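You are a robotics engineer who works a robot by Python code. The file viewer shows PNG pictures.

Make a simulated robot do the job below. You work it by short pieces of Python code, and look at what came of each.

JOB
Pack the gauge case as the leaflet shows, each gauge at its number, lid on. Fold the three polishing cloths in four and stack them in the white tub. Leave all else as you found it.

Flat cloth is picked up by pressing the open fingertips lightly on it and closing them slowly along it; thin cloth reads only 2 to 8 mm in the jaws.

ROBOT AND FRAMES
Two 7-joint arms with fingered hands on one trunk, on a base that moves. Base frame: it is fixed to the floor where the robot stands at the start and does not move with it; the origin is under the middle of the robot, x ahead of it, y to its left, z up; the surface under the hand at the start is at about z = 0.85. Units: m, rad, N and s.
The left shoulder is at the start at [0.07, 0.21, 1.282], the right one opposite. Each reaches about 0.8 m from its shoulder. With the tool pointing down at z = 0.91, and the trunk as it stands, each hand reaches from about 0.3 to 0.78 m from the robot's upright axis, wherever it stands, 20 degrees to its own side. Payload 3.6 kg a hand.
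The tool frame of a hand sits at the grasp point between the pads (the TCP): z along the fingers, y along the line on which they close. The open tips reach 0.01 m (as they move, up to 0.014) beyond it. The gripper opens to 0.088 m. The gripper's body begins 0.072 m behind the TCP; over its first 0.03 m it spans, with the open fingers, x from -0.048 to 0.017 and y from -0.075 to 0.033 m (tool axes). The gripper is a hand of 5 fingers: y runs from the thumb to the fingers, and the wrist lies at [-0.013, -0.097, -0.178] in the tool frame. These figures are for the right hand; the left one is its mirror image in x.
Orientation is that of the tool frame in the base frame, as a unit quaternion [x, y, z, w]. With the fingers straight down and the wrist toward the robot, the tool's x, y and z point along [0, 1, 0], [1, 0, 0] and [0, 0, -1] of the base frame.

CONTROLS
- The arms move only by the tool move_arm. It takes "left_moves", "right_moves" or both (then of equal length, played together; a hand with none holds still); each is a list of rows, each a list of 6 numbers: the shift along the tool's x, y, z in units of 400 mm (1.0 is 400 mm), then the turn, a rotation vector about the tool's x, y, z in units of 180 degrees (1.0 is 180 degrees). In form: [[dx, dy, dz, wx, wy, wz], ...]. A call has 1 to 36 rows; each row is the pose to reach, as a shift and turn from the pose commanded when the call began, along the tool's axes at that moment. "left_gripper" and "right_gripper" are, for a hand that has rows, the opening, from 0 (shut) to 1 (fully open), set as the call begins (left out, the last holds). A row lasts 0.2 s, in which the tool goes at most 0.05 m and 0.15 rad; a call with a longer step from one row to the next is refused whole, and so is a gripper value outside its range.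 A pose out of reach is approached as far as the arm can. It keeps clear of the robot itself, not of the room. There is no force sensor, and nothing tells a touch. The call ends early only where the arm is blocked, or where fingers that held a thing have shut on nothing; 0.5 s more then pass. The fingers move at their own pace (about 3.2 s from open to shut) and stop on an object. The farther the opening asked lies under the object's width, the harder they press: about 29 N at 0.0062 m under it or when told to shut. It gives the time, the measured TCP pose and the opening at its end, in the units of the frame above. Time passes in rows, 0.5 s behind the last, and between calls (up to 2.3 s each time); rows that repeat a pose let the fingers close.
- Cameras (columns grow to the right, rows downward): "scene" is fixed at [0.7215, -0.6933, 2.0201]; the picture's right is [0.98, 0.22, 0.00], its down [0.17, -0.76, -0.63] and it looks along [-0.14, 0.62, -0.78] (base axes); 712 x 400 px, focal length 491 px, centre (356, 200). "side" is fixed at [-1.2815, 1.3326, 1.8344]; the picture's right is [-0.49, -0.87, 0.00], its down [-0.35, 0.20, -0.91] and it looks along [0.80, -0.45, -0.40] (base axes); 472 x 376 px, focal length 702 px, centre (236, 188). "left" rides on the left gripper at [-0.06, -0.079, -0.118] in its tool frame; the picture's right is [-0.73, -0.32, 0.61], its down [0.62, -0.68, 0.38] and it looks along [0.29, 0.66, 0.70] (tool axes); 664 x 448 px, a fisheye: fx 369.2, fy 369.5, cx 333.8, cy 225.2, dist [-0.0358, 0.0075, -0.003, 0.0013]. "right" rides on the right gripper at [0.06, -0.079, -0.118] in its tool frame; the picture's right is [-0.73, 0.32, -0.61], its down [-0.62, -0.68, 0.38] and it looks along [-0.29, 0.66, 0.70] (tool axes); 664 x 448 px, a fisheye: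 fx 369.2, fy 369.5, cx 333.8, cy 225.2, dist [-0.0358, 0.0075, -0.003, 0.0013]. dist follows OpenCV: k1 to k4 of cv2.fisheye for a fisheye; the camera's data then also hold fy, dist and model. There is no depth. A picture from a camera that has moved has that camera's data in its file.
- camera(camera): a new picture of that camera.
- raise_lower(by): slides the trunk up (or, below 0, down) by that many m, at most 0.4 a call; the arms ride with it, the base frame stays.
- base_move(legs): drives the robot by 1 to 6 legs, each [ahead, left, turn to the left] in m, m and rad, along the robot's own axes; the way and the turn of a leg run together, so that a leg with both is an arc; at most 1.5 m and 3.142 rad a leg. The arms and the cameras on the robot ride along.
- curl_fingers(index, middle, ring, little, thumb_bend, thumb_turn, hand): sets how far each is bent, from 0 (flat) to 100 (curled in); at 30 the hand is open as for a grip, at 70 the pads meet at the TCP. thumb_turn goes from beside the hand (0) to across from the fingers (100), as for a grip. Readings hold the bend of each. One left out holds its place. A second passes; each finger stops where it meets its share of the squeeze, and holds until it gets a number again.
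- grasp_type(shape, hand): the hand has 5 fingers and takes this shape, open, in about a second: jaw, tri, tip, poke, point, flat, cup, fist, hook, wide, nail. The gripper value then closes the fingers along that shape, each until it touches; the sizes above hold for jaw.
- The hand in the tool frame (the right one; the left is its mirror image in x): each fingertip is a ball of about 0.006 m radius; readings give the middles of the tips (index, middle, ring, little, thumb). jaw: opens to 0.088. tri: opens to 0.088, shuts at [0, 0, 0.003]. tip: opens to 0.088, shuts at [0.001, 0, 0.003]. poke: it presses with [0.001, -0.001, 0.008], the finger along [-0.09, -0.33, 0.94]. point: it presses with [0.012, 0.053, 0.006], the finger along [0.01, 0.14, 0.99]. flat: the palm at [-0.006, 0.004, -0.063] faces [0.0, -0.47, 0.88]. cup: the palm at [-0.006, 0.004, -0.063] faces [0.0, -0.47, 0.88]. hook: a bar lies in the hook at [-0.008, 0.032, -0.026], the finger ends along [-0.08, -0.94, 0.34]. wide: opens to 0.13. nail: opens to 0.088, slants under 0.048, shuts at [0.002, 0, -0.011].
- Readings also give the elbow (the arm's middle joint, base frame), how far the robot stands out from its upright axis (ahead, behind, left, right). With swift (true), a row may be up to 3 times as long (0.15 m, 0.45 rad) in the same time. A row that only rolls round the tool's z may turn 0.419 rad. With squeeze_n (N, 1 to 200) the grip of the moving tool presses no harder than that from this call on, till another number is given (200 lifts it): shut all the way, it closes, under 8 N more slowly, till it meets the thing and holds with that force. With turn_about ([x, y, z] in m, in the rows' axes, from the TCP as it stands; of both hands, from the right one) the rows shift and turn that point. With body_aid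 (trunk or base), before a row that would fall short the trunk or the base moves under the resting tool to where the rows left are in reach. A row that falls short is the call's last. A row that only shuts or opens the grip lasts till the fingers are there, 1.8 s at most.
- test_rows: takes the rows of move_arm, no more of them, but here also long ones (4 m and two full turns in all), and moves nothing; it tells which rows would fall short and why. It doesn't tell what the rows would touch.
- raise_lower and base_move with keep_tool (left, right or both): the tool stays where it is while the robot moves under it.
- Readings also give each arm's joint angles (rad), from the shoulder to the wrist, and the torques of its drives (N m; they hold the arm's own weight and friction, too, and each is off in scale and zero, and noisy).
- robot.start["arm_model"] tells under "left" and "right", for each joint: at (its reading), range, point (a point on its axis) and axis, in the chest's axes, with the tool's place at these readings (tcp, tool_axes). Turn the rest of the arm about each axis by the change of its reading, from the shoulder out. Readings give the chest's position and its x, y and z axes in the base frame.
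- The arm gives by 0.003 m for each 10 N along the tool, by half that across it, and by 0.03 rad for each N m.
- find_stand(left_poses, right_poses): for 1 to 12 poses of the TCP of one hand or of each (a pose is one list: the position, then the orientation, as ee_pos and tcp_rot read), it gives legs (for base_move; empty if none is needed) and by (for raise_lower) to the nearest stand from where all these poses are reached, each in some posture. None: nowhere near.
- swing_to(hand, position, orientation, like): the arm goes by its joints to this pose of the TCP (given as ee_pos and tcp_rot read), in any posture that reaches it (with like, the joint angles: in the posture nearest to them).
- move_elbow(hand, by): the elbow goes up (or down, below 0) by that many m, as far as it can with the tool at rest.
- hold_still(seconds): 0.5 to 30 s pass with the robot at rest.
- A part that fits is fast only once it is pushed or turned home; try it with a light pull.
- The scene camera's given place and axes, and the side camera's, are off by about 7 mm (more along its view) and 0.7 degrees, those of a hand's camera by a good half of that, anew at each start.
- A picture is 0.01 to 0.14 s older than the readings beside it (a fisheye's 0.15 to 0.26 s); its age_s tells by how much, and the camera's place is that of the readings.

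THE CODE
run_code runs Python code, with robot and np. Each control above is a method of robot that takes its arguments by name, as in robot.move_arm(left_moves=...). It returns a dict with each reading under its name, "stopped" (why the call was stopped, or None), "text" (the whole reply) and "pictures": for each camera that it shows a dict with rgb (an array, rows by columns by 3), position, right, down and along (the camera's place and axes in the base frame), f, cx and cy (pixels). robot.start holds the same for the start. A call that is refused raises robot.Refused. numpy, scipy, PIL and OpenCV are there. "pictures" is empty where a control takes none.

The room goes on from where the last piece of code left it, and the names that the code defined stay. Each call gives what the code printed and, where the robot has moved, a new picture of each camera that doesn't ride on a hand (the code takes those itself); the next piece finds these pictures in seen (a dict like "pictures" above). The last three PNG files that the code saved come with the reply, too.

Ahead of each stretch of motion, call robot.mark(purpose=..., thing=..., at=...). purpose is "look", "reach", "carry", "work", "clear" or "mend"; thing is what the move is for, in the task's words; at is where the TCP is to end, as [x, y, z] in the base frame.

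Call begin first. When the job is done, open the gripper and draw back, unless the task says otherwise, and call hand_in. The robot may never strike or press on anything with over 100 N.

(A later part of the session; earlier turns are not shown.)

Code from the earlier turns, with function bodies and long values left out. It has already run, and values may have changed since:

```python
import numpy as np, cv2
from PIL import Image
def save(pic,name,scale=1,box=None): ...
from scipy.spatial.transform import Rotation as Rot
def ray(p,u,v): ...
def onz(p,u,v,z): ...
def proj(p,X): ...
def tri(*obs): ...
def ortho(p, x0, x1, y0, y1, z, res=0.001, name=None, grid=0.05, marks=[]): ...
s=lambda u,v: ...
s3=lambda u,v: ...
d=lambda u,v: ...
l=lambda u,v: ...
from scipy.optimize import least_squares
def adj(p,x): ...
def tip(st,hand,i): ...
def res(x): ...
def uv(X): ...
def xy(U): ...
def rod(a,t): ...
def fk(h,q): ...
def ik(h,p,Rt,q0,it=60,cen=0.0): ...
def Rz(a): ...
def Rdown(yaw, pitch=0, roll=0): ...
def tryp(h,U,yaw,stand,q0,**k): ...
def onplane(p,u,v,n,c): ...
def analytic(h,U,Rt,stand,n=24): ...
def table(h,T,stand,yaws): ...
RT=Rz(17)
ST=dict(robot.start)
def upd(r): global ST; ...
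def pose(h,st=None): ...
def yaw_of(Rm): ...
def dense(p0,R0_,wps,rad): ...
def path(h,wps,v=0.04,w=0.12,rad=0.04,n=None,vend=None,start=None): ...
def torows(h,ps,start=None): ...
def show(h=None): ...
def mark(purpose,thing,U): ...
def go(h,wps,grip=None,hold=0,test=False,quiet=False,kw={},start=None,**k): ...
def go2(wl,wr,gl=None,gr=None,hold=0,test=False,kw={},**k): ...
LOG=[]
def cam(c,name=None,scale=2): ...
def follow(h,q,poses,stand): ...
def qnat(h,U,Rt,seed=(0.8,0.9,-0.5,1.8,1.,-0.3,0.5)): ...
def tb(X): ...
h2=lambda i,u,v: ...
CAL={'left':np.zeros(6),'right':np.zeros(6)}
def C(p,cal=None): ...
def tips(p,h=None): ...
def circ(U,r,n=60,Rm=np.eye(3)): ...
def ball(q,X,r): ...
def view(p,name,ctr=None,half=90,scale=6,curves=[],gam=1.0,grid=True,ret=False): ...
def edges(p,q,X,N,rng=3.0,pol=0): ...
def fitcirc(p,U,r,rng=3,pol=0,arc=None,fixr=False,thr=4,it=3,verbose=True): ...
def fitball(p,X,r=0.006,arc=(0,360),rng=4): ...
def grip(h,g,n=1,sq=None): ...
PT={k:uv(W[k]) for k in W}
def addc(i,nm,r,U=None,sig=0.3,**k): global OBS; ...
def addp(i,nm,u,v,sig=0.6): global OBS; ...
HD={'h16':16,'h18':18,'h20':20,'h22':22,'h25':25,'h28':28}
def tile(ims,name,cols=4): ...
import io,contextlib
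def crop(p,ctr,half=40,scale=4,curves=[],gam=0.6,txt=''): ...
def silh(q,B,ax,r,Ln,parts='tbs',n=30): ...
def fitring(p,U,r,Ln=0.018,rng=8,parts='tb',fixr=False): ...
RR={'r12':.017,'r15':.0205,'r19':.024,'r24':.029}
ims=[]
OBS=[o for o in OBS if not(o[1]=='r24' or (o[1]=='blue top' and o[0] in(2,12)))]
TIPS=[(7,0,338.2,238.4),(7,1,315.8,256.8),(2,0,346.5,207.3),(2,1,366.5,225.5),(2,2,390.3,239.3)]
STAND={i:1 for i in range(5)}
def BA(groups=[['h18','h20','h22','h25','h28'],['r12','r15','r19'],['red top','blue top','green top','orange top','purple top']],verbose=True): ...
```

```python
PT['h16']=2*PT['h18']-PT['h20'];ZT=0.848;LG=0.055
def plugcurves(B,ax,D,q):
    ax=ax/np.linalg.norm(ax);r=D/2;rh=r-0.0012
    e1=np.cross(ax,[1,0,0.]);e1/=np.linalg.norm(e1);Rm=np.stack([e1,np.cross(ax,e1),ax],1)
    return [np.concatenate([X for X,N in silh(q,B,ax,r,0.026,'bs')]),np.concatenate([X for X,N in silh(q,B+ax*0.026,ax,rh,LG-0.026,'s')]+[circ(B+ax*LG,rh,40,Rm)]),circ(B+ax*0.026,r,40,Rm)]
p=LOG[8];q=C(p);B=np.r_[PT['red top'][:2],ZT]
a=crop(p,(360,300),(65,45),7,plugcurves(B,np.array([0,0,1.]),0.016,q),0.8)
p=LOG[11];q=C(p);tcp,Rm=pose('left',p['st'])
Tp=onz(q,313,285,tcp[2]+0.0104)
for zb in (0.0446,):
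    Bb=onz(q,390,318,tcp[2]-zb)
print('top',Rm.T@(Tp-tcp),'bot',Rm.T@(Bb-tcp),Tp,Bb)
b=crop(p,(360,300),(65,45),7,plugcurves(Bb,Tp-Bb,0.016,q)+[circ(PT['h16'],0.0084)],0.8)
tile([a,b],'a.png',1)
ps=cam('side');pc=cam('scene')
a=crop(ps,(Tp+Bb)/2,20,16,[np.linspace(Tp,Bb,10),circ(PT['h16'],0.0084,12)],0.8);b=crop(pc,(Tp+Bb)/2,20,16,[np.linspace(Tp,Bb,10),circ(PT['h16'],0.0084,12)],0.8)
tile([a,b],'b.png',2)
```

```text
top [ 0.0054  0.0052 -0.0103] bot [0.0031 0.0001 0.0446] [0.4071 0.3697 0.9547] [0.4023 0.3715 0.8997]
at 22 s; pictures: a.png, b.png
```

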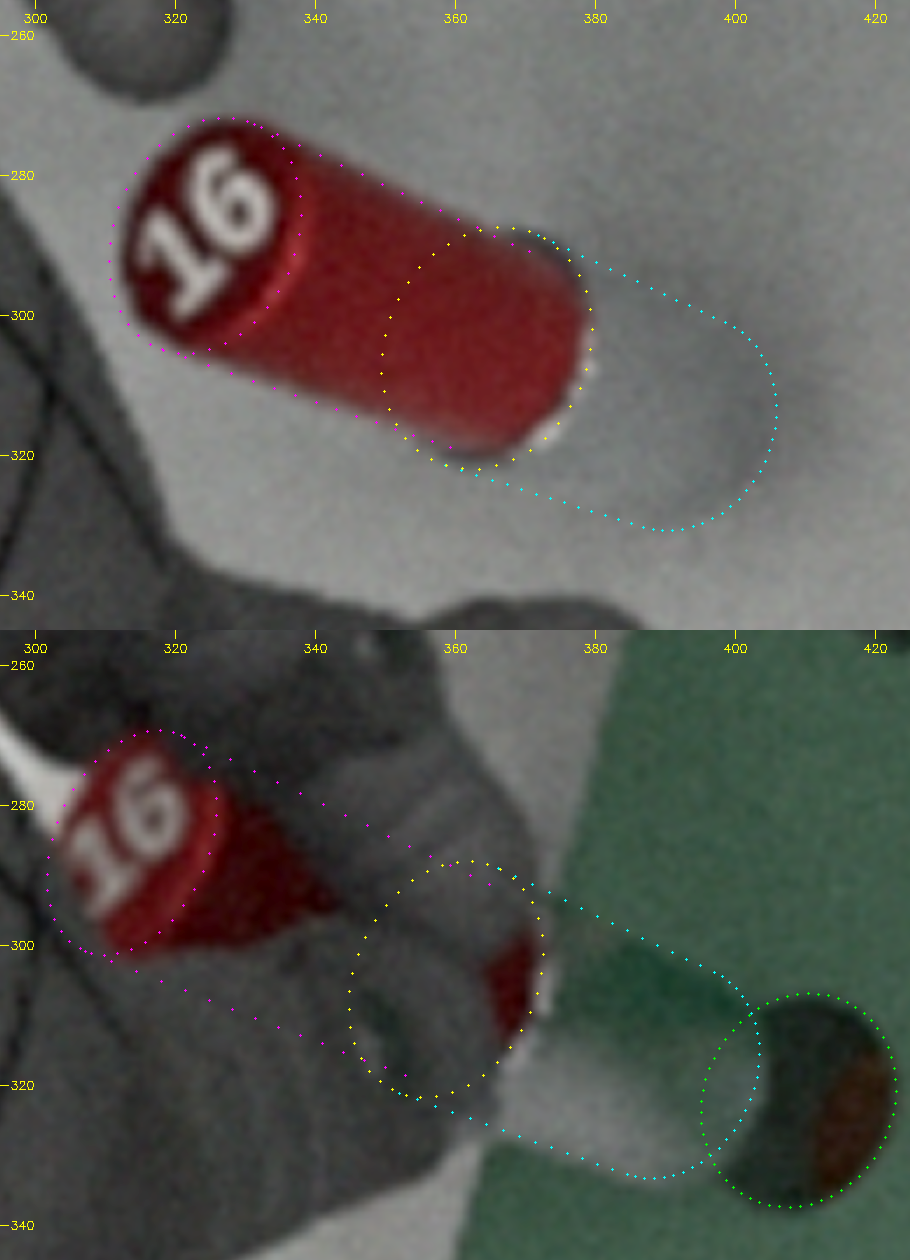

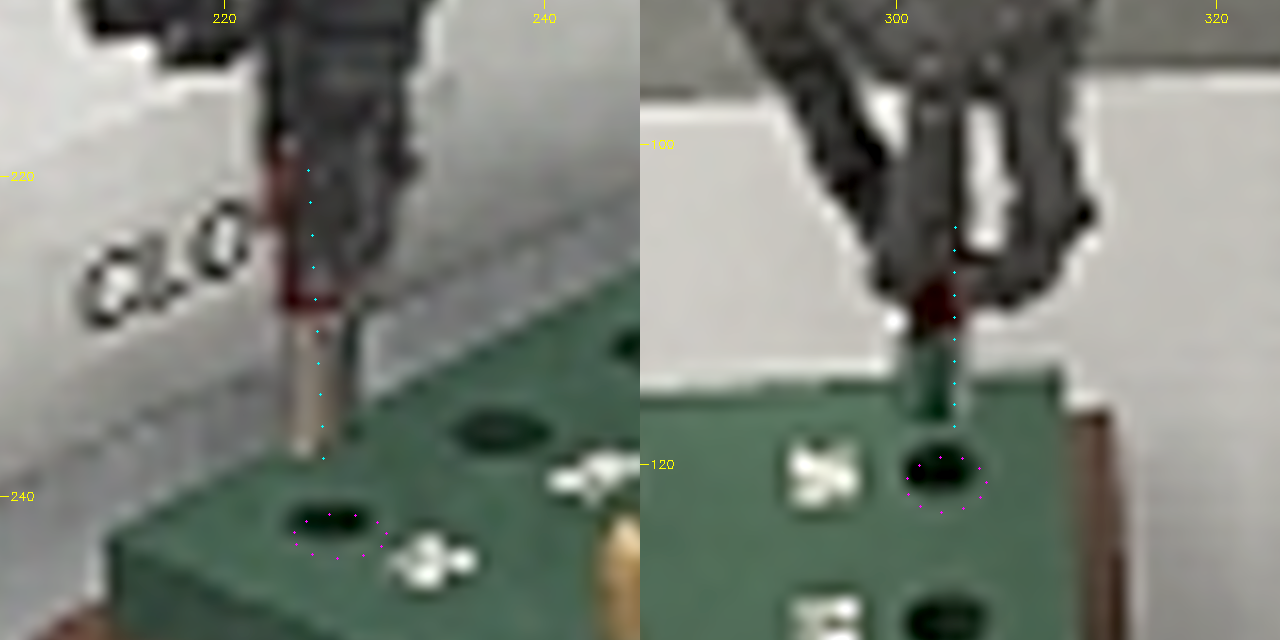

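```python
def fitplug(p,D,top_px,x0,ztop=None,zs=0.0015,show_=True,name='a.png',extra=[],use_tips=True,rngs=(3,2,1.5)):
    """x = top xy, bottom xy, top z, in tool axes"""
    h=p['cam'];q=C(p);tcp,Rm=pose(h,p['st']);tp=np.array(p['st'][h+'_fingertips'])[[0,1,4]]
    def geo(x):
        T_=np.array([x[0],x[1],x[4]]);dxy=x[2:4]-x[:2];B_=np.r_[x[2:4],x[4]+np.sqrt(LG**2-dxy@dxy)]
        return T_,B_
    def sil(x):
        T_,B_=geo(x);Bw,Tw=tcp+Rm@B_,tcp+Rm@T_
        return silh(q,Bw,Tw-Bw,D/2,0.02,'bs',40)
    x=np.array(x0,float)
    for rg in rngs:
        E=[edges(p,q,X,N,rg) for X,N in sil(x)]
        def rs(x):
            T_,B_=geo(x);ax=(T_-B_)/LG
            o=[(((proj(q,X)-e)*n).sum(1)*np.minimum(g/12,1))[g>3.5]/0.8 for (X,N),(e,n,g) in zip(sil(x),E)]
            if top_px is not None: o.append((proj(q,tcp+Rm@T_)-top_px)/0.5)
            dd=np.linalg.norm(np.cross(tp-B_,ax),axis=1)
            if use_tips: o.append((dd-dd.mean())/0.0006)
            if ztop is not None: o.append([(x[4]-ztop)/zs])
            return np.concatenate(o)
        so=least_squares(rs,x,loss='soft_l1',x_scale=1e-3);x=so.x
    T_,B_=geo(x);ax=(T_-B_)/LG;Bw,Tw=tcp+Rm@B_,tcp+Rm@T_
    print('in hand top',T_,'bot',B_,'tilt %.1f'%np.degrees(np.arccos(-ax[2])),'tipdist',np.linalg.norm(np.cross(tp-B_,ax),axis=1),'| world bot',Bw,'lean',np.degrees((Tw-Bw)[:2]/LG))
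    if show_:
        im=crop(p,(Bw+Tw)/2,(75,55),7,plugcurves(Bw,Tw-Bw,D,q)+extra,0.7);Image.fromarray(im).save(name)
    return x,T_,B_
def upright(h,T_,B_,yaw):
    ax=(T_-B_)/np.linalg.norm(T_-B_);Rm=Rdown(yaw);a=Rm@ax;v_=np.cross(a,[0,0,1.]);s_=np.linalg.norm(v_)
    return (Rot.from_rotvec(v_/max(s_,1e-9)*np.arcsin(s_)).as_matrix())@Rm
p=cam('left')
xg,T_,B_=fitplug(p,0.016,(313.3,285.3),[0.004,0.0034,0.002,-0.0018,-0.013],ztop=-0.012,zs=0.002,extra=[circ(PT['h16'],0.0084)])
```

```text
in hand top [ 0.0043  0.0038 -0.0119] bot [ 0.0021 -0.0019  0.0428] tilt 6.4 tipdist [0.0107 0.0104 0.0108] | world bot [0.4002 0.3722 0.9015] lean [ 5.3407 -2.4054]
at 22 s; pictures: a.png
```

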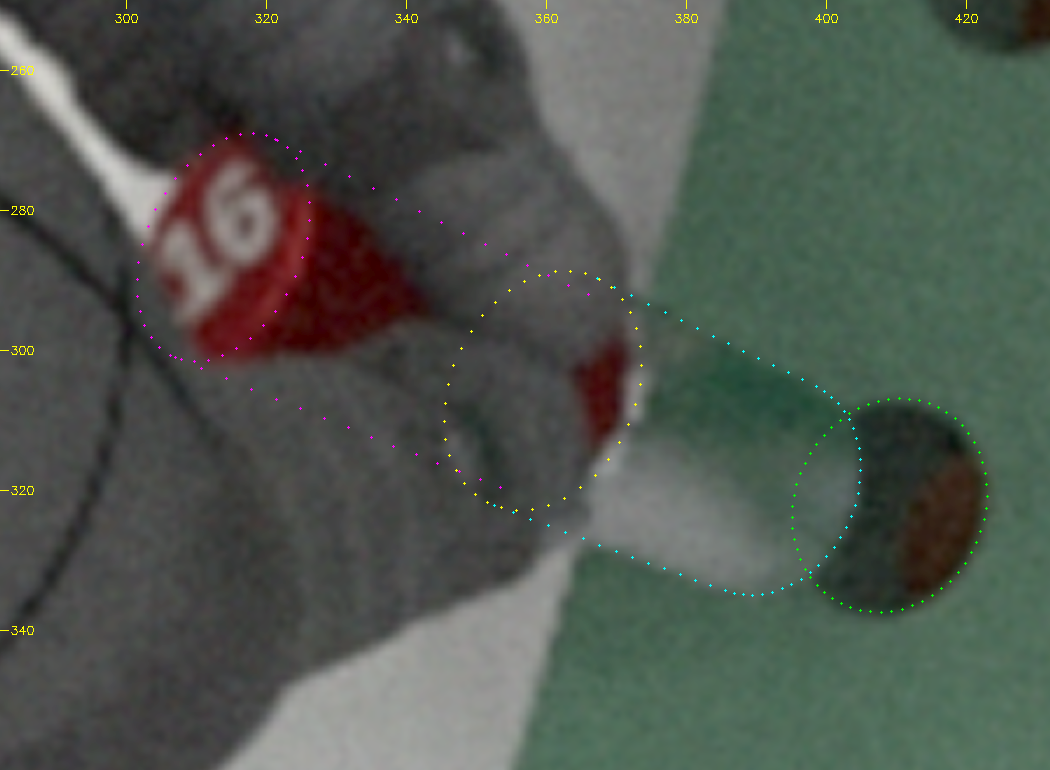

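```python
def over(h,hole,dz,T_,B_,yaw,**k):
    Rm=upright(h,T_,B_,yaw);return (np.array(hole)+[0,0,dz]-Rm@B_,Rm)
go('left',[over('left',PT['h16'],0.003,T_,B_,-45)],v=0.02,w=0.06)
print(ST['left_fingertips'])
p=cam('left')
for nm in('h18','h20'): U,_=fitcirc(p,PT[nm],HD[nm]/2000+0.0004);print(U-PT[nm])
xg,T_,B_=fitplug(p,0.016,(313.3,285.3),xg,ztop=-0.012,zs=0.002,extra=[circ(PT['h16'],0.0084)])
```

```text
left uvz [0.395  0.3697 0.9298] yaw -45.1 z-axis [ 0.0954 -0.0442 -0.9945] grip 0.006 q [1.0, 1.695, -2.574, 2.084, 1.567, 0.616, -0.747] elbow [0.337 0.553 1.373]
t 24.0 base [0.1213, 0.1096, -0.002] chest [0.1237, 0.1108, 1.3817] stopped None
[[-0.0076, 0.001, 0.0019], [0.0068, 0.0114, 0.0027], [0.0212, -0.0043, -0.0546], [0.0321, -0.0044, -0.0589], [0.0007, -0.0079, 0.0007]]
circ [0.4011 0.3245 0.8846] dia 0.0187 n 72 med mm 0.10
[0.001  0.0003 0.    ]
circ [0.4017 0.2784 0.8847] dia 0.0207 n 72 med mm 0.10
[0.0009 0.0003 0.    ]
in hand top [ 0.0039  0.0034 -0.0125] bot [ 0.001  -0.0036  0.0419] tilt 7.9 tipdist [0.0107 0.0105 0.0098] | world bot [0.3973 0.371  0.8878] lean [ 1.7562 -0.5289]
at 24 s; pictures: scene, side, a.png
```

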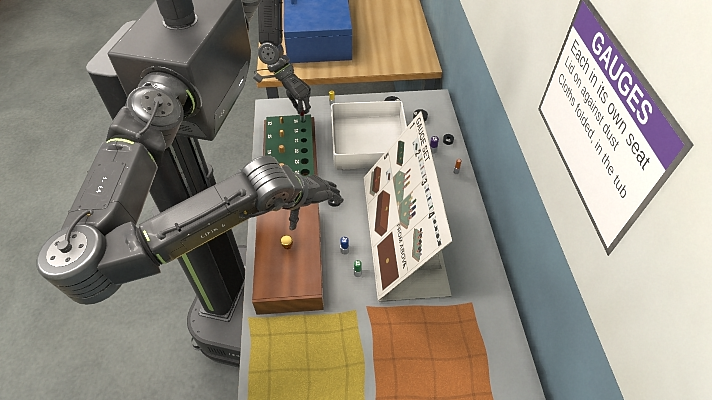

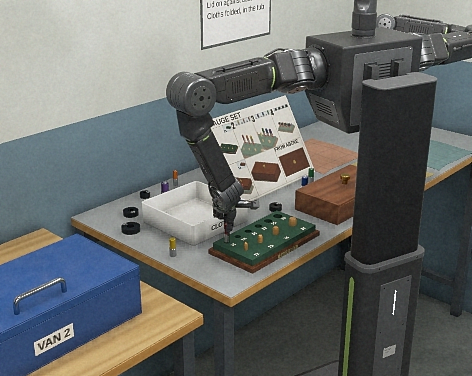

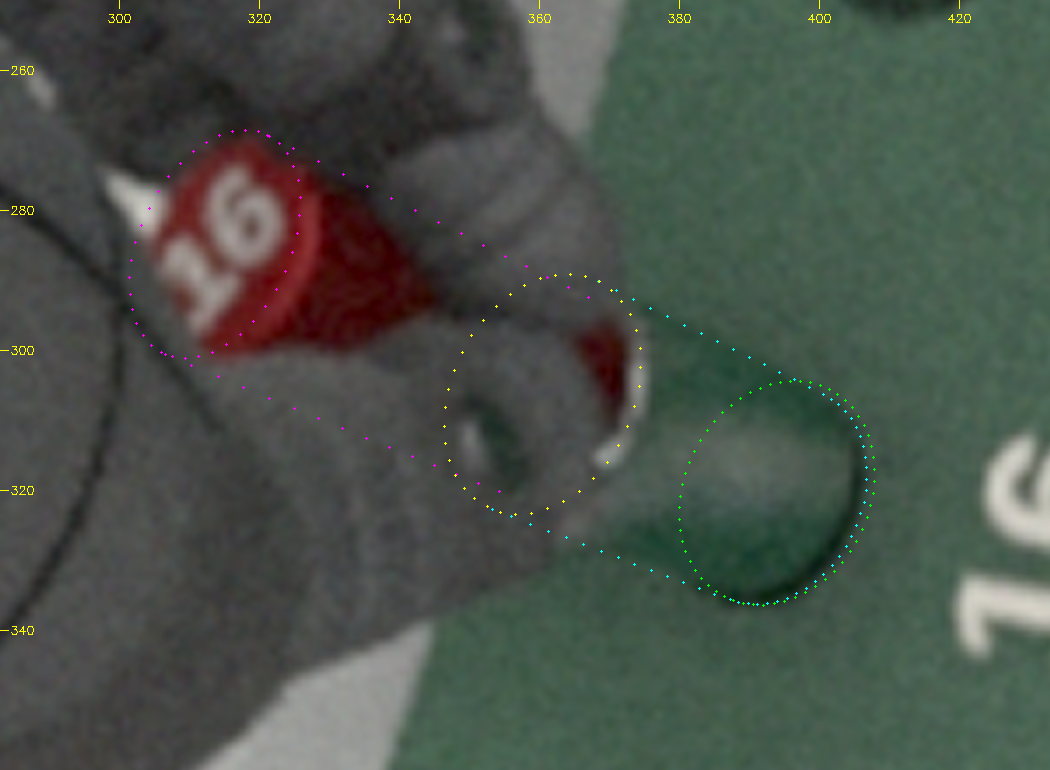

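```python
def crescent(p,hole,D,hgt,arc=75,rng=2.5,name='a.png',B0=None,ring=False):
    q=C(p);d_=hole-q['position'];a0=np.arctan2(-d_[1],-d_[0])
    out=[]
    for z,r,pol,c0 in((hole[2],D/2+0.0004,1,hole[:2]),(hole[2]+hgt,D/2-0.0001,-1,hole[:2] if B0 is None else B0)):
        c=np.array(c0,float)
        for rg in(rng,1.5,1.2):
            t=a0+np.radians(np.linspace(-arc,arc,50));N=np.stack([np.cos(t),np.sin(t),0*t],1)
            e,n,g=edges(p,q,np.r_[c,z]+r*N,N,rg,pol);m=g>3
            so=least_squares(lambda x:np.r_[(((proj(q,np.r_[x,z]+r*N)-e)*n).sum(1)*np.minimum(g/10,1))[m],(x-c0)/0.003],c,loss='cauchy',f_scale=0.4,x_scale=1e-3);c=so.x
        out.append(np.r_[c,z]);print('  ',c,m.sum(),'med %.2f'%np.median(abs(so.fun)))
    off=(out[1]-out[0])[:2];print('foot - seat (mm)',off*1000,'per mm of extra height',-(d_[:2]/-d_[2]))
    im=crop(p,hole,28,16,[circ(out[0],D/2+0.0004),circ(out[1],D/2)],0.5);im2=crop(p,hole,28,16,[],0.5)
    f=lambda im:np.clip((im.astype(float)-40)*1.8,0,255).astype(np.uint8)
    tile([f(im),f(im2)],name,2)
    return out[0],out[1]
hh,bb=crescent(p,PT['h16']+[0.001,0.0003,0],0.016,0.0025)
```

```text
[0.4001 0.3706] 50 med 0.17
   [0.3994 0.3704] 38 med 0.06
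foot - seat (mm) [-0.6633 -0.2596] per mm of extra height [-0.7338  0.1129]
at 24 s; pictures: a.png
```

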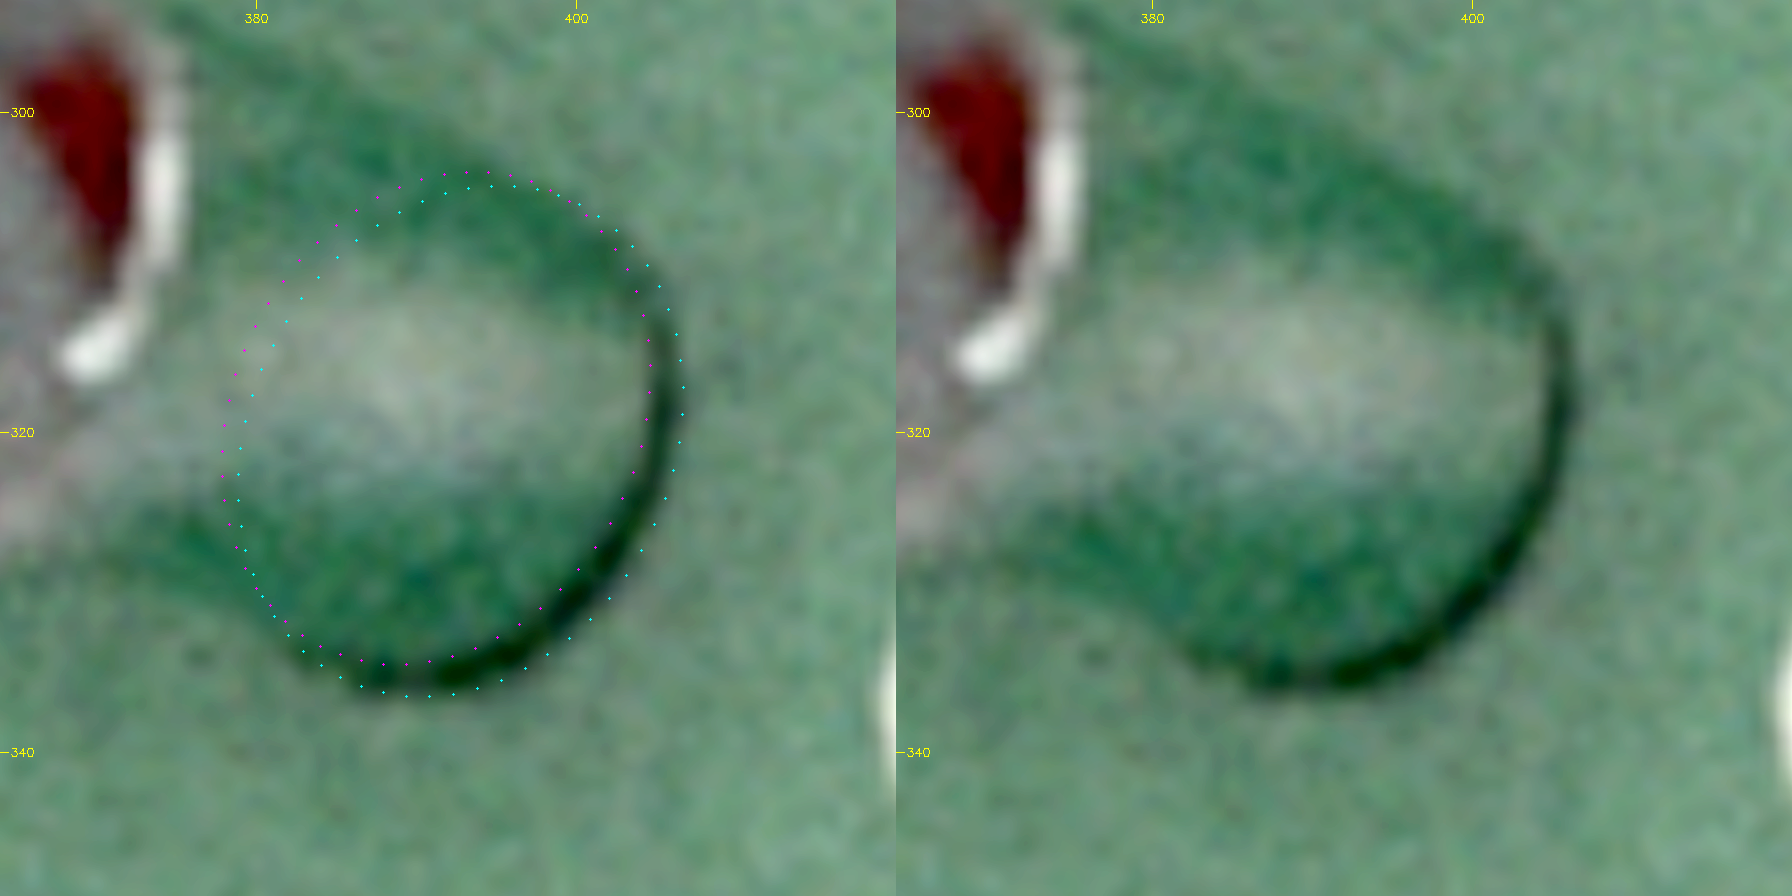

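```python
a,Rm=pose('left');dxy=np.array([0.0008,0.0003,0])
go('left',[(a+dxy+[0,0,-0.001],Rm),(a+dxy+[0,0,-0.008],Rm)],v=0.003,rad=0)
print(ST['left_fingertips'],ST['left_joint torques'])
p=cam('left');q=C(p);tcp,Rm=pose('left')
Bw,Tw=tcp+Rm@np.array([0.0021,-0.0019,0.0428]),tcp+Rm@np.array([0.0043,0.0038,-0.0119])
Image.fromarray(crop(p,(355,300),(75,55),7,plugcurves(Bw,Tw-Bw,0.016,q)+[circ(hh,0.0084)],0.6)).save('a.png')
```

```text
left uvz [0.3957 0.3698 0.9214] yaw -45.1 z-axis [ 0.0954 -0.0442 -0.9945] grip 0.006 q [0.979, 1.642, -2.581, 2.056, 1.592, 0.661, -0.744] elbow [0.35  0.55  1.365]
t 25.1 base [0.1213, 0.1096, -0.002] chest [0.1239, 0.1108, 1.3817] stopped None
[[-0.0076, 0.001, 0.0019], [0.0068, 0.0114, 0.0027], [0.0212, -0.0043, -0.0546], [0.0321, -0.0044, -0.0589], [0.0007, -0.0079, 0.0007]] [0.53, 7.72, 0.34, 1.76, -0.08, 0.56, -0.17]
at 25 s; pictures: scene, side, a.png
```

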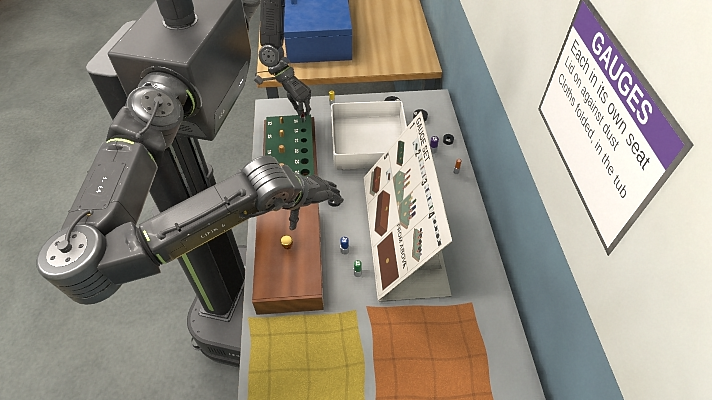

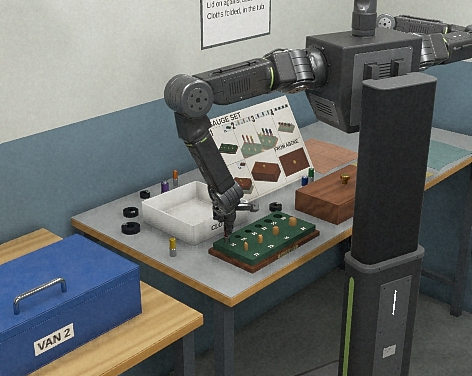

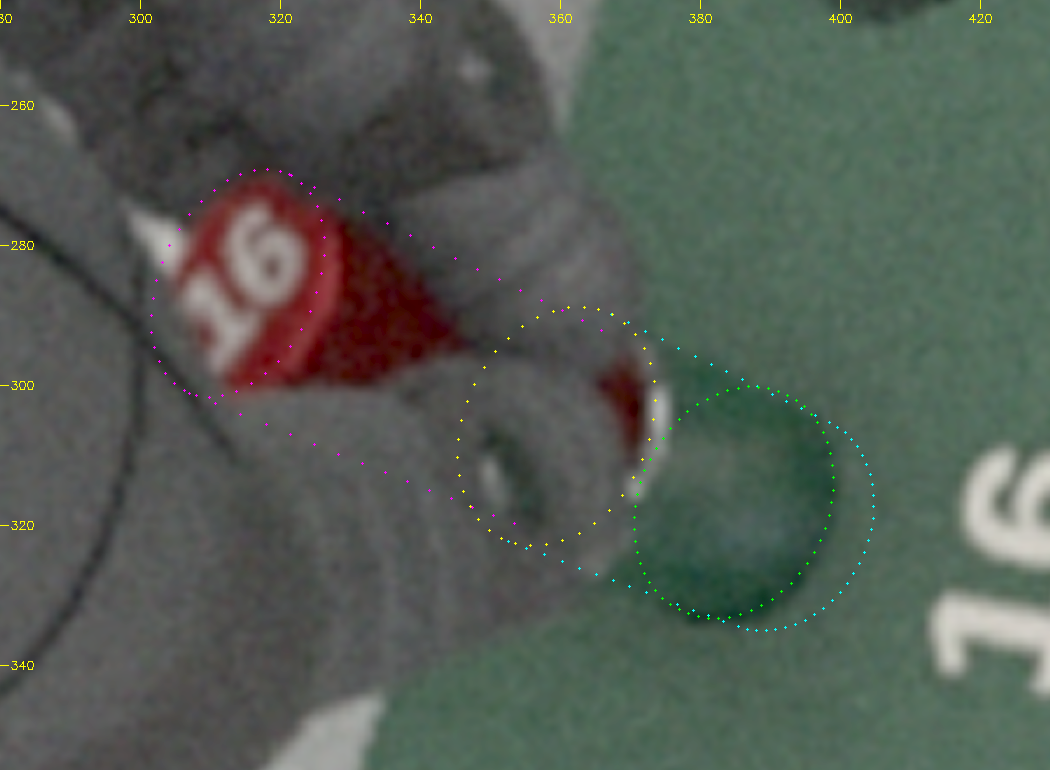

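```python
p=LOG[11];ims=[]
for nm in('h16','h18','h20'):
    r=HD[nm]/2000+0.0004
    ims.append(crop(p,PT[nm],25,9,[circ(PT[nm]-[0,0,dz],r,50) for dz in(0.016,0.020,0.024)],0.4))
p=LOG[4]
for nm in('h28',):
    r=HD[nm]/2000+0.0004
    ims.append(crop(p,PT[nm],25,9,[circ(PT[nm]-[0,0,dz],r,50) for dz in(0,0.016,0.024)],0.5))
tile(ims,'a.png',2)
```

```text
at 25 s; pictures: a.png
```

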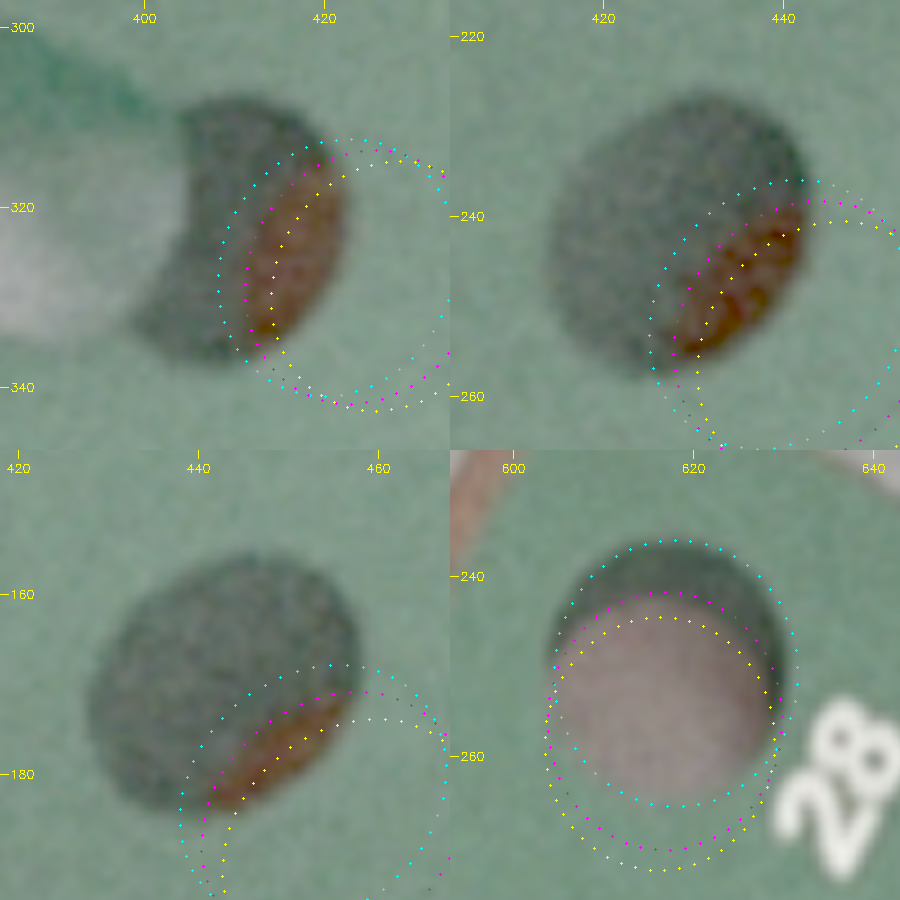

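```python
ZG=0.8847;ZF=ZG-0.020
mark('work','red gauge 16',(0.3957,0.3698,0.905))
a,Rm=pose('left');print(ST['left_joint torques'])
go('left',[(a+[0,0,-0.016],Rm)],v=0.005)
print(ST['left_fingertips'],ST['left_joint torques'])
p=cam('left');q=C(p);tcp,Rm=pose('left')
Image.fromarray(crop(p,(355,300),(75,55),7,plugcurves(np.r_[hh[:2],ZF],np.array([0,0,1.]),0.016,q)+[circ(hh,0.0084)],0.6)).save('a.png')
```

```text
[0.53, 7.72, 0.34, 1.76, -0.08, 0.56, -0.17]
left uvz [0.3957 0.3692 0.9069] yaw -45.1 z-axis [ 0.0969 -0.0418 -0.9944] grip 0.0066 q [0.929, 1.552, -2.578, 2.005, 1.63, 0.74, -0.733] elbow [0.371 0.542 1.349]
t 26.6 base [0.1213, 0.1096, -0.002] chest [0.1235, 0.1104, 1.3817] stopped None
[[-0.0067, 0.0011, 0.002], [0.0089, 0.011, 0.0034], [0.0212, -0.0043, -0.0546], [0.0321, -0.0044, -0.0589], [-0.0015, -0.0073, 0.0009]] [1.15, 8.67, -0.54, 1.31, 0.04, 0.05, -0.17]
at 27 s; pictures: scene, side, a.png
```

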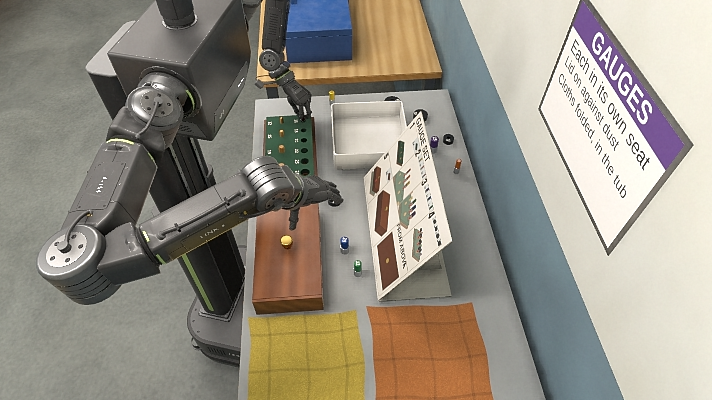

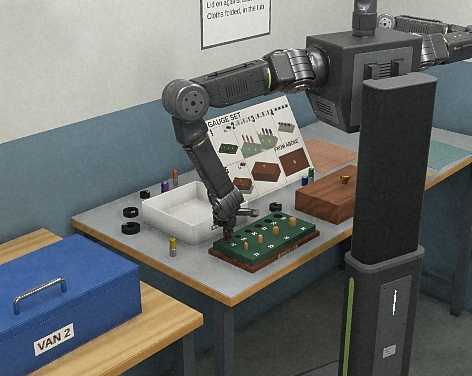

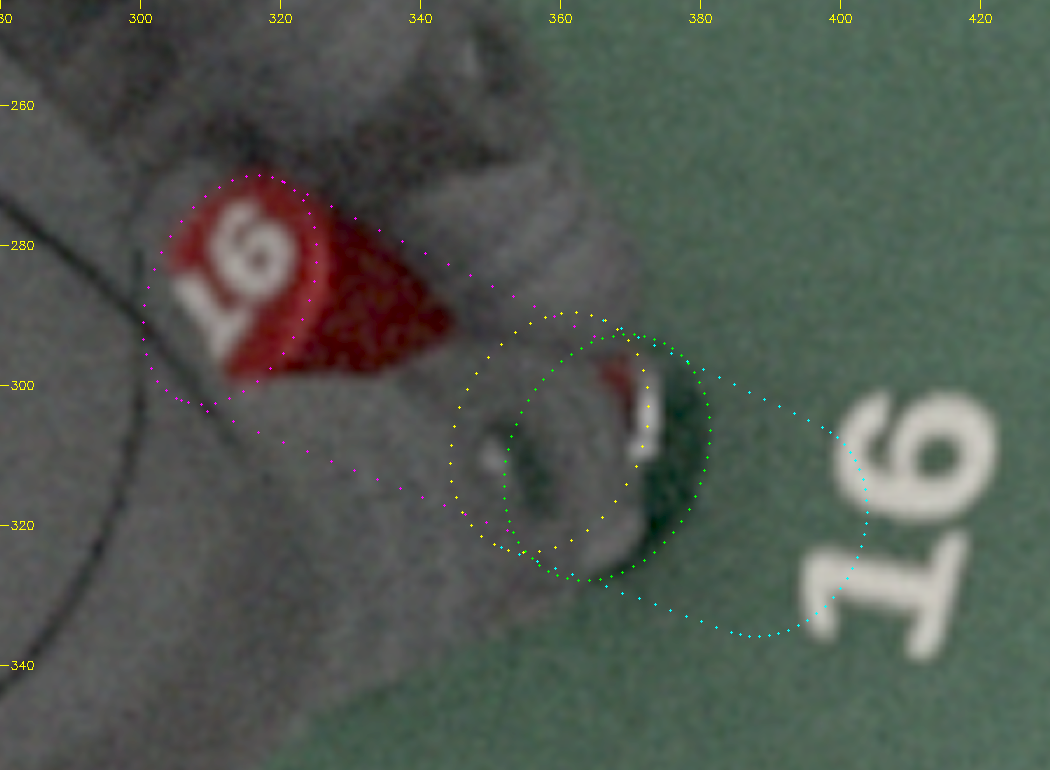

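```python
def force(h,t0,t1=None):
    q_=np.array(ST[h+'_joint angles']);pp,RR,ps,ax=fk(h,q_);J=np.cross(ax,pp-ps)
    dt=np.array(t1 or ST[h+'_joint torques'])-np.array(t0)
    w=np.array([.5,.5,.7,.7,2,2,2]);F=np.linalg.lstsq(J*w[:,None],dt*w,rcond=None)[0]
    return RT.T@np.array(ST['chest axes']).T@F
tq0=[0.53, 7.72, 0.34, 1.76, -0.08, 0.56, -0.17]
print(force('left',tq0))
a0,Rm0=pose('left')
go('left',[(a0+[0,0,-0.008],Rm0)],v=0.004);print(force('left',tq0),ST['left_fingertips'])
p=cam('left');q=C(p)
i1=crop(p,(355,300),(75,55),6,plugcurves(np.r_[hh[:2],ZF],np.array([0,0,1.]),0.016,q)+[circ(hh,0.0084)],0.6)
tile([i1],'a.png',1)
```

```text
[-1.0671  0.8615 -1.8582]
left uvz [0.396  0.3682 0.9024] yaw -45.1 z-axis [ 0.0993 -0.0432 -0.9941] grip 0.0072 q [0.794, 1.531, -2.452, 1.988, 1.637, 0.757, -0.73] elbow [0.374 0.54  1.344]
t 28.0 base [0.1214, 0.1096, -0.002] chest [0.1233, 0.1092, 1.3814] stopped None
[ -2.5489   1.0071 -12.7458] [[-0.0069, 0.0011, 0.0017], [0.009, 0.0112, 0.0022], [0.0212, -0.0043, -0.0546], [0.0321, -0.0044, -0.0589], [-0.002, -0.0073, 0.0011]]
at 28 s; pictures: scene, side, a.png
```

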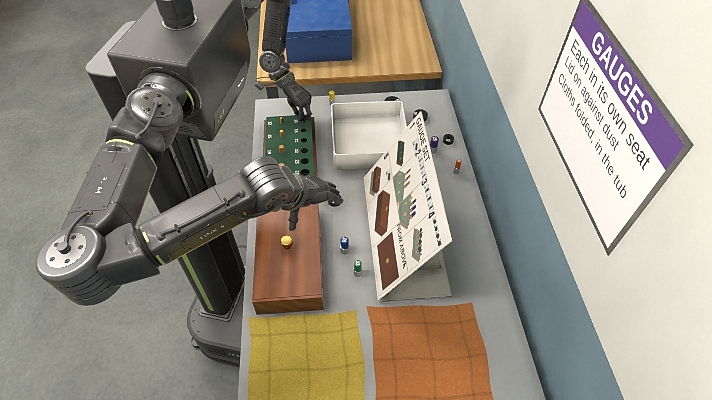

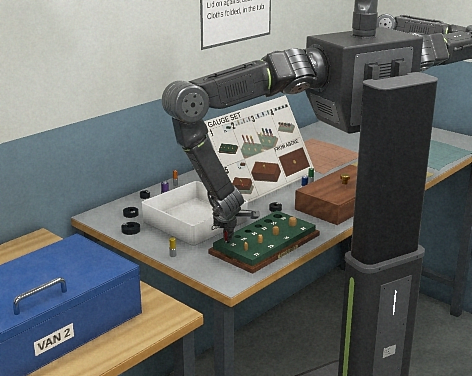

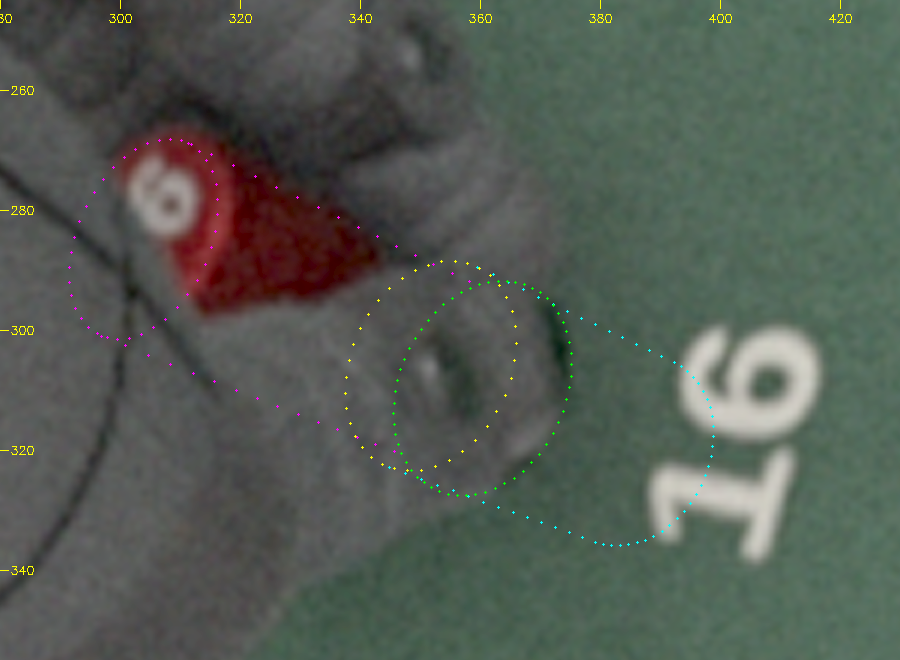

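```python
cmd=(a0+[0,0,-0.008],Rm0)
go('left',[(a0+[0,0,0.0005],Rm0)],v=0.004,start=cmd);print(force('left',tq0),ST['left_fingertips'])
p=cam('left');q=C(p)
i1=crop(p,(355,300),(75,55),6,plugcurves(np.r_[hh[:2],ZF],np.array([0,0,1.]),0.016,q)+[circ(hh,0.0084)],0.6)
tile([i1],'a.png',1)
```

```text
left uvz [0.3958 0.3695 0.9057] yaw -45.1 z-axis [ 0.0954 -0.0442 -0.9945] grip 0.0069 q [0.796, 1.552, -2.445, 2.004, 1.628, 0.737, -0.731] elbow [0.37  0.543 1.348]
t 29.4 base [0.1213, 0.1096, -0.002] chest [0.1238, 0.1107, 1.3813] stopped None
[-1.7492  3.4254  7.0633] [[-0.0054, 0.0001, 0.0], [0.009, 0.009, 0.002], [0.0212, -0.0043, -0.0546], [0.0321, -0.0044, -0.0589], [-0.0008, -0.0088, 0.0017]]
at 29 s; pictures: scene, side, a.png
```

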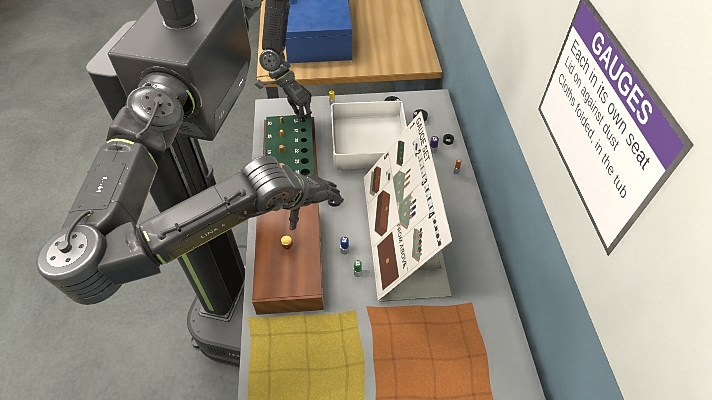

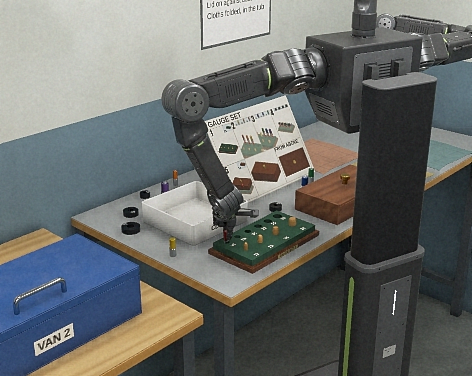

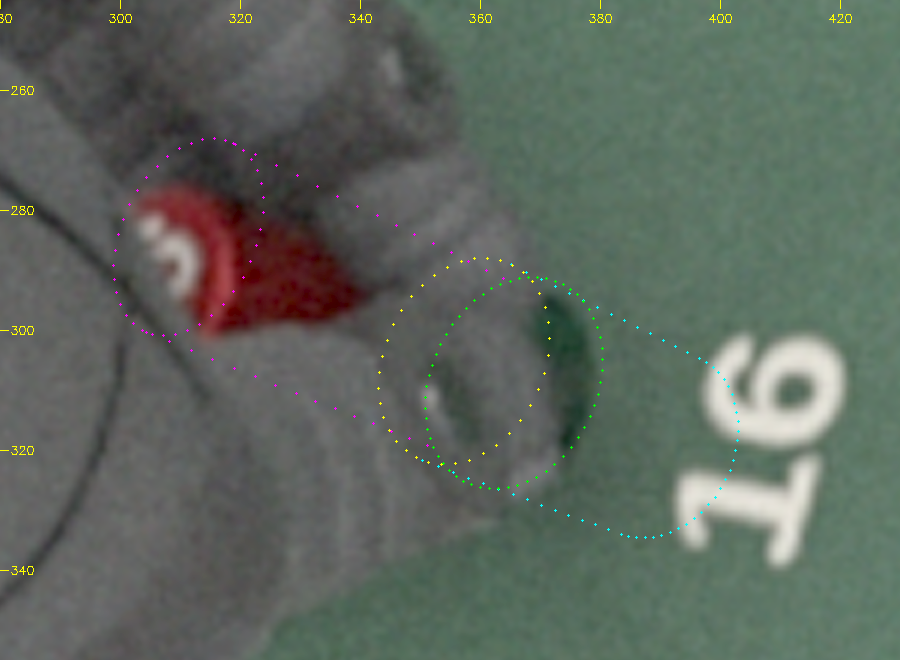

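```python
for pp in LOG[-3:]:
    print(pp['id'])
    for nm in('h18','h20','h22'): U,_=fitcirc(pp,PT[nm],HD[nm]/2000+0.0004,verbose=False);print('  ',(U-PT[nm])*1000)
ims=[]
for pp in LOG[-3:]:
    q=C(pp);ims.append(crop(pp,(345,300),(55,40),6,[circ(np.r_[hh[:2],ZF+LG],0.0066),circ(hh,0.0084)],0.5))
tile(ims,'a.png',2)
```

```text
18
   [0.9084 0.5258 0.    ]
   [0.8632 0.5515 0.    ]
   [0.8967 0.5408 0.    ]
19
   [1.1357 0.0838 0.    ]
   [1.0509 0.1613 0.    ]
   [0.9899 0.1883 0.    ]
20
   [1.3488 1.0398 0.    ]
   [1.4473 0.9151 0.    ]
   [1.5611 0.7912 0.    ]
at 29 s; pictures: a.png
```

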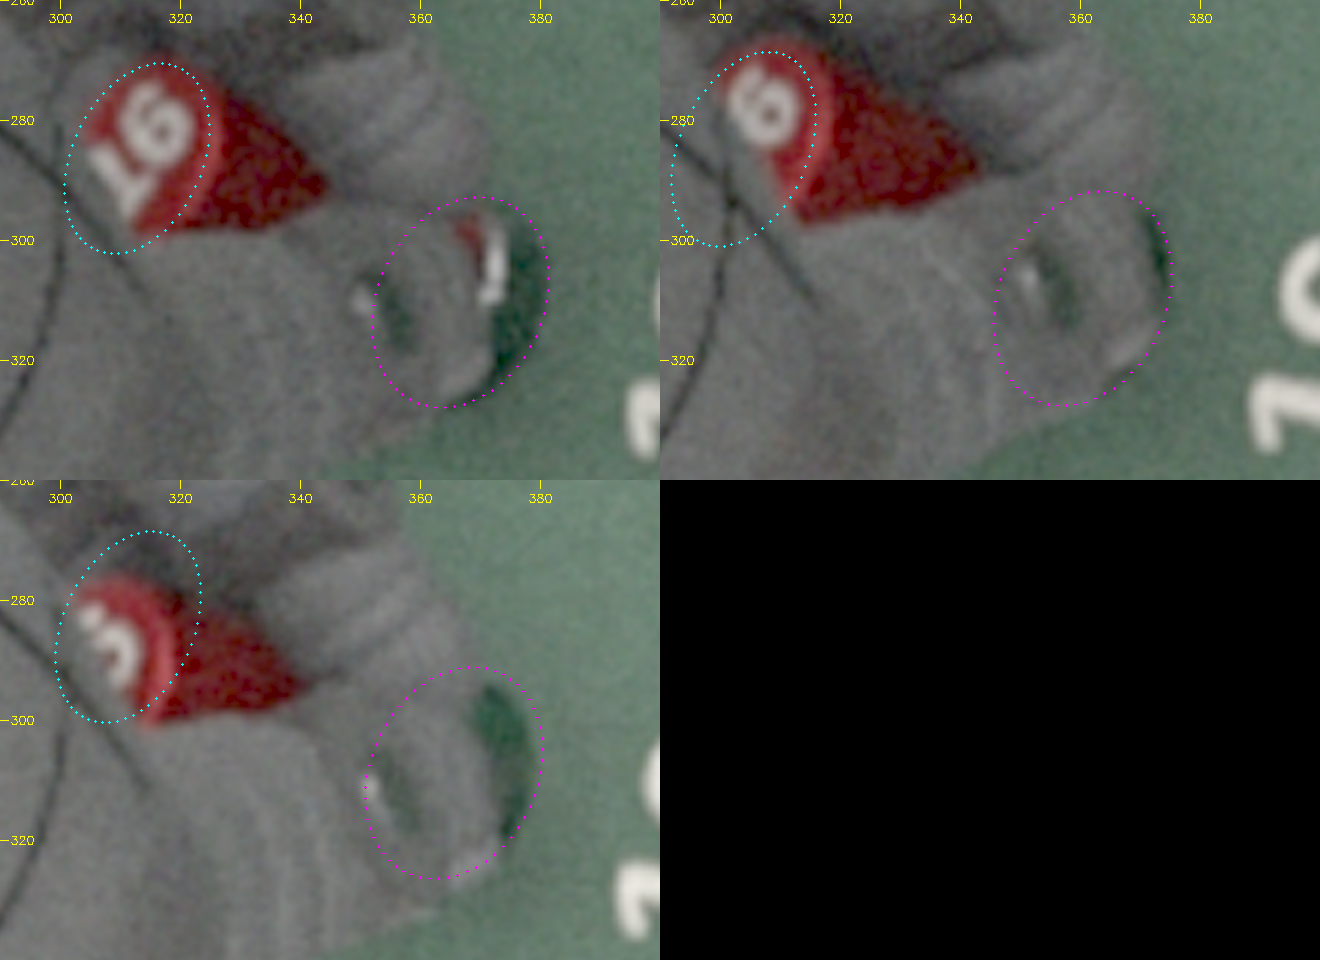

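```python
cmd=(a0+[0,0,0.0005],Rm0)
go('left',[(a0+[0,0,-0.008],Rm0)],v=0.004,start=cmd);print(force('left',tq0))
cmd=(a0+[0,0,-0.008],Rm0)
mark('clear','red gauge 16',(0.40,0.37,0.96))
grip('left',0.36)
p=cam('left');q=C(p)
i1=crop(p,(355,300),(75,55),6,plugcurves(np.r_[hh[:2],ZF],np.array([0,0,1.]),0.016,q)+[circ(hh,0.0084)],0.6)
go('left',[(a0+[0,0,0.03],Rm0),((0.43,0.37,0.99),-45)],start=cmd)
p=cam('left');q=C(p)
for nm in('h18','h20','h22'): U,_=fitcirc(p,PT[nm],HD[nm]/2000+0.0004,verbose=False);print('  ',(U-PT[nm])*1000)
i2=crop(p,hh+[0,0,0.015],(45,33),10,plugcurves(np.r_[hh[:2],ZF],np.array([0,0,1.]),0.016,q)+[circ(hh,0.0084)],0.6)
tile([i1,i2],'a.png',1)
```

```text
left uvz [0.3954 0.3678 0.9013] yaw -45.3 z-axis [ 0.0987 -0.0414 -0.9943] grip 0.0072 q [0.785, 1.525, -2.447, 1.986, 1.639, 0.759, -0.731] elbow [0.375 0.54  1.343]
t 30.6 base [0.1214, 0.1096, -0.002] chest [0.1234, 0.1088, 1.3815] stopped None
[-1.2337  4.1017 -9.1748]
t 32.5 grip 0.0318 tips [[-0.0081, 0.022, 0.0031], [0.0067, 0.0216, 0.0027], [0.0004, -0.0218, 0.0026]] stopped None [0.3966 0.369  0.8984]
left uvz [0.4296 0.3704 0.9887] yaw -45.0 z-axis [ 0.0029 -0.0034 -1.    ] grip 0.0324 q [0.716, 1.918, -2.028, 2.271, 1.751, 0.251, -0.822] elbow [0.306 0.553 1.433]
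t 34.2 base [0.1214, 0.1096, -0.002] chest [0.1238, 0.1106, 1.3807] stopped None
   [0.7022 2.1957 0.    ]
   [1.0129 2.3683 0.    ]
   [1.3725 2.3439 0.    ]
at 34 s; pictures: scene, side, a.png
```

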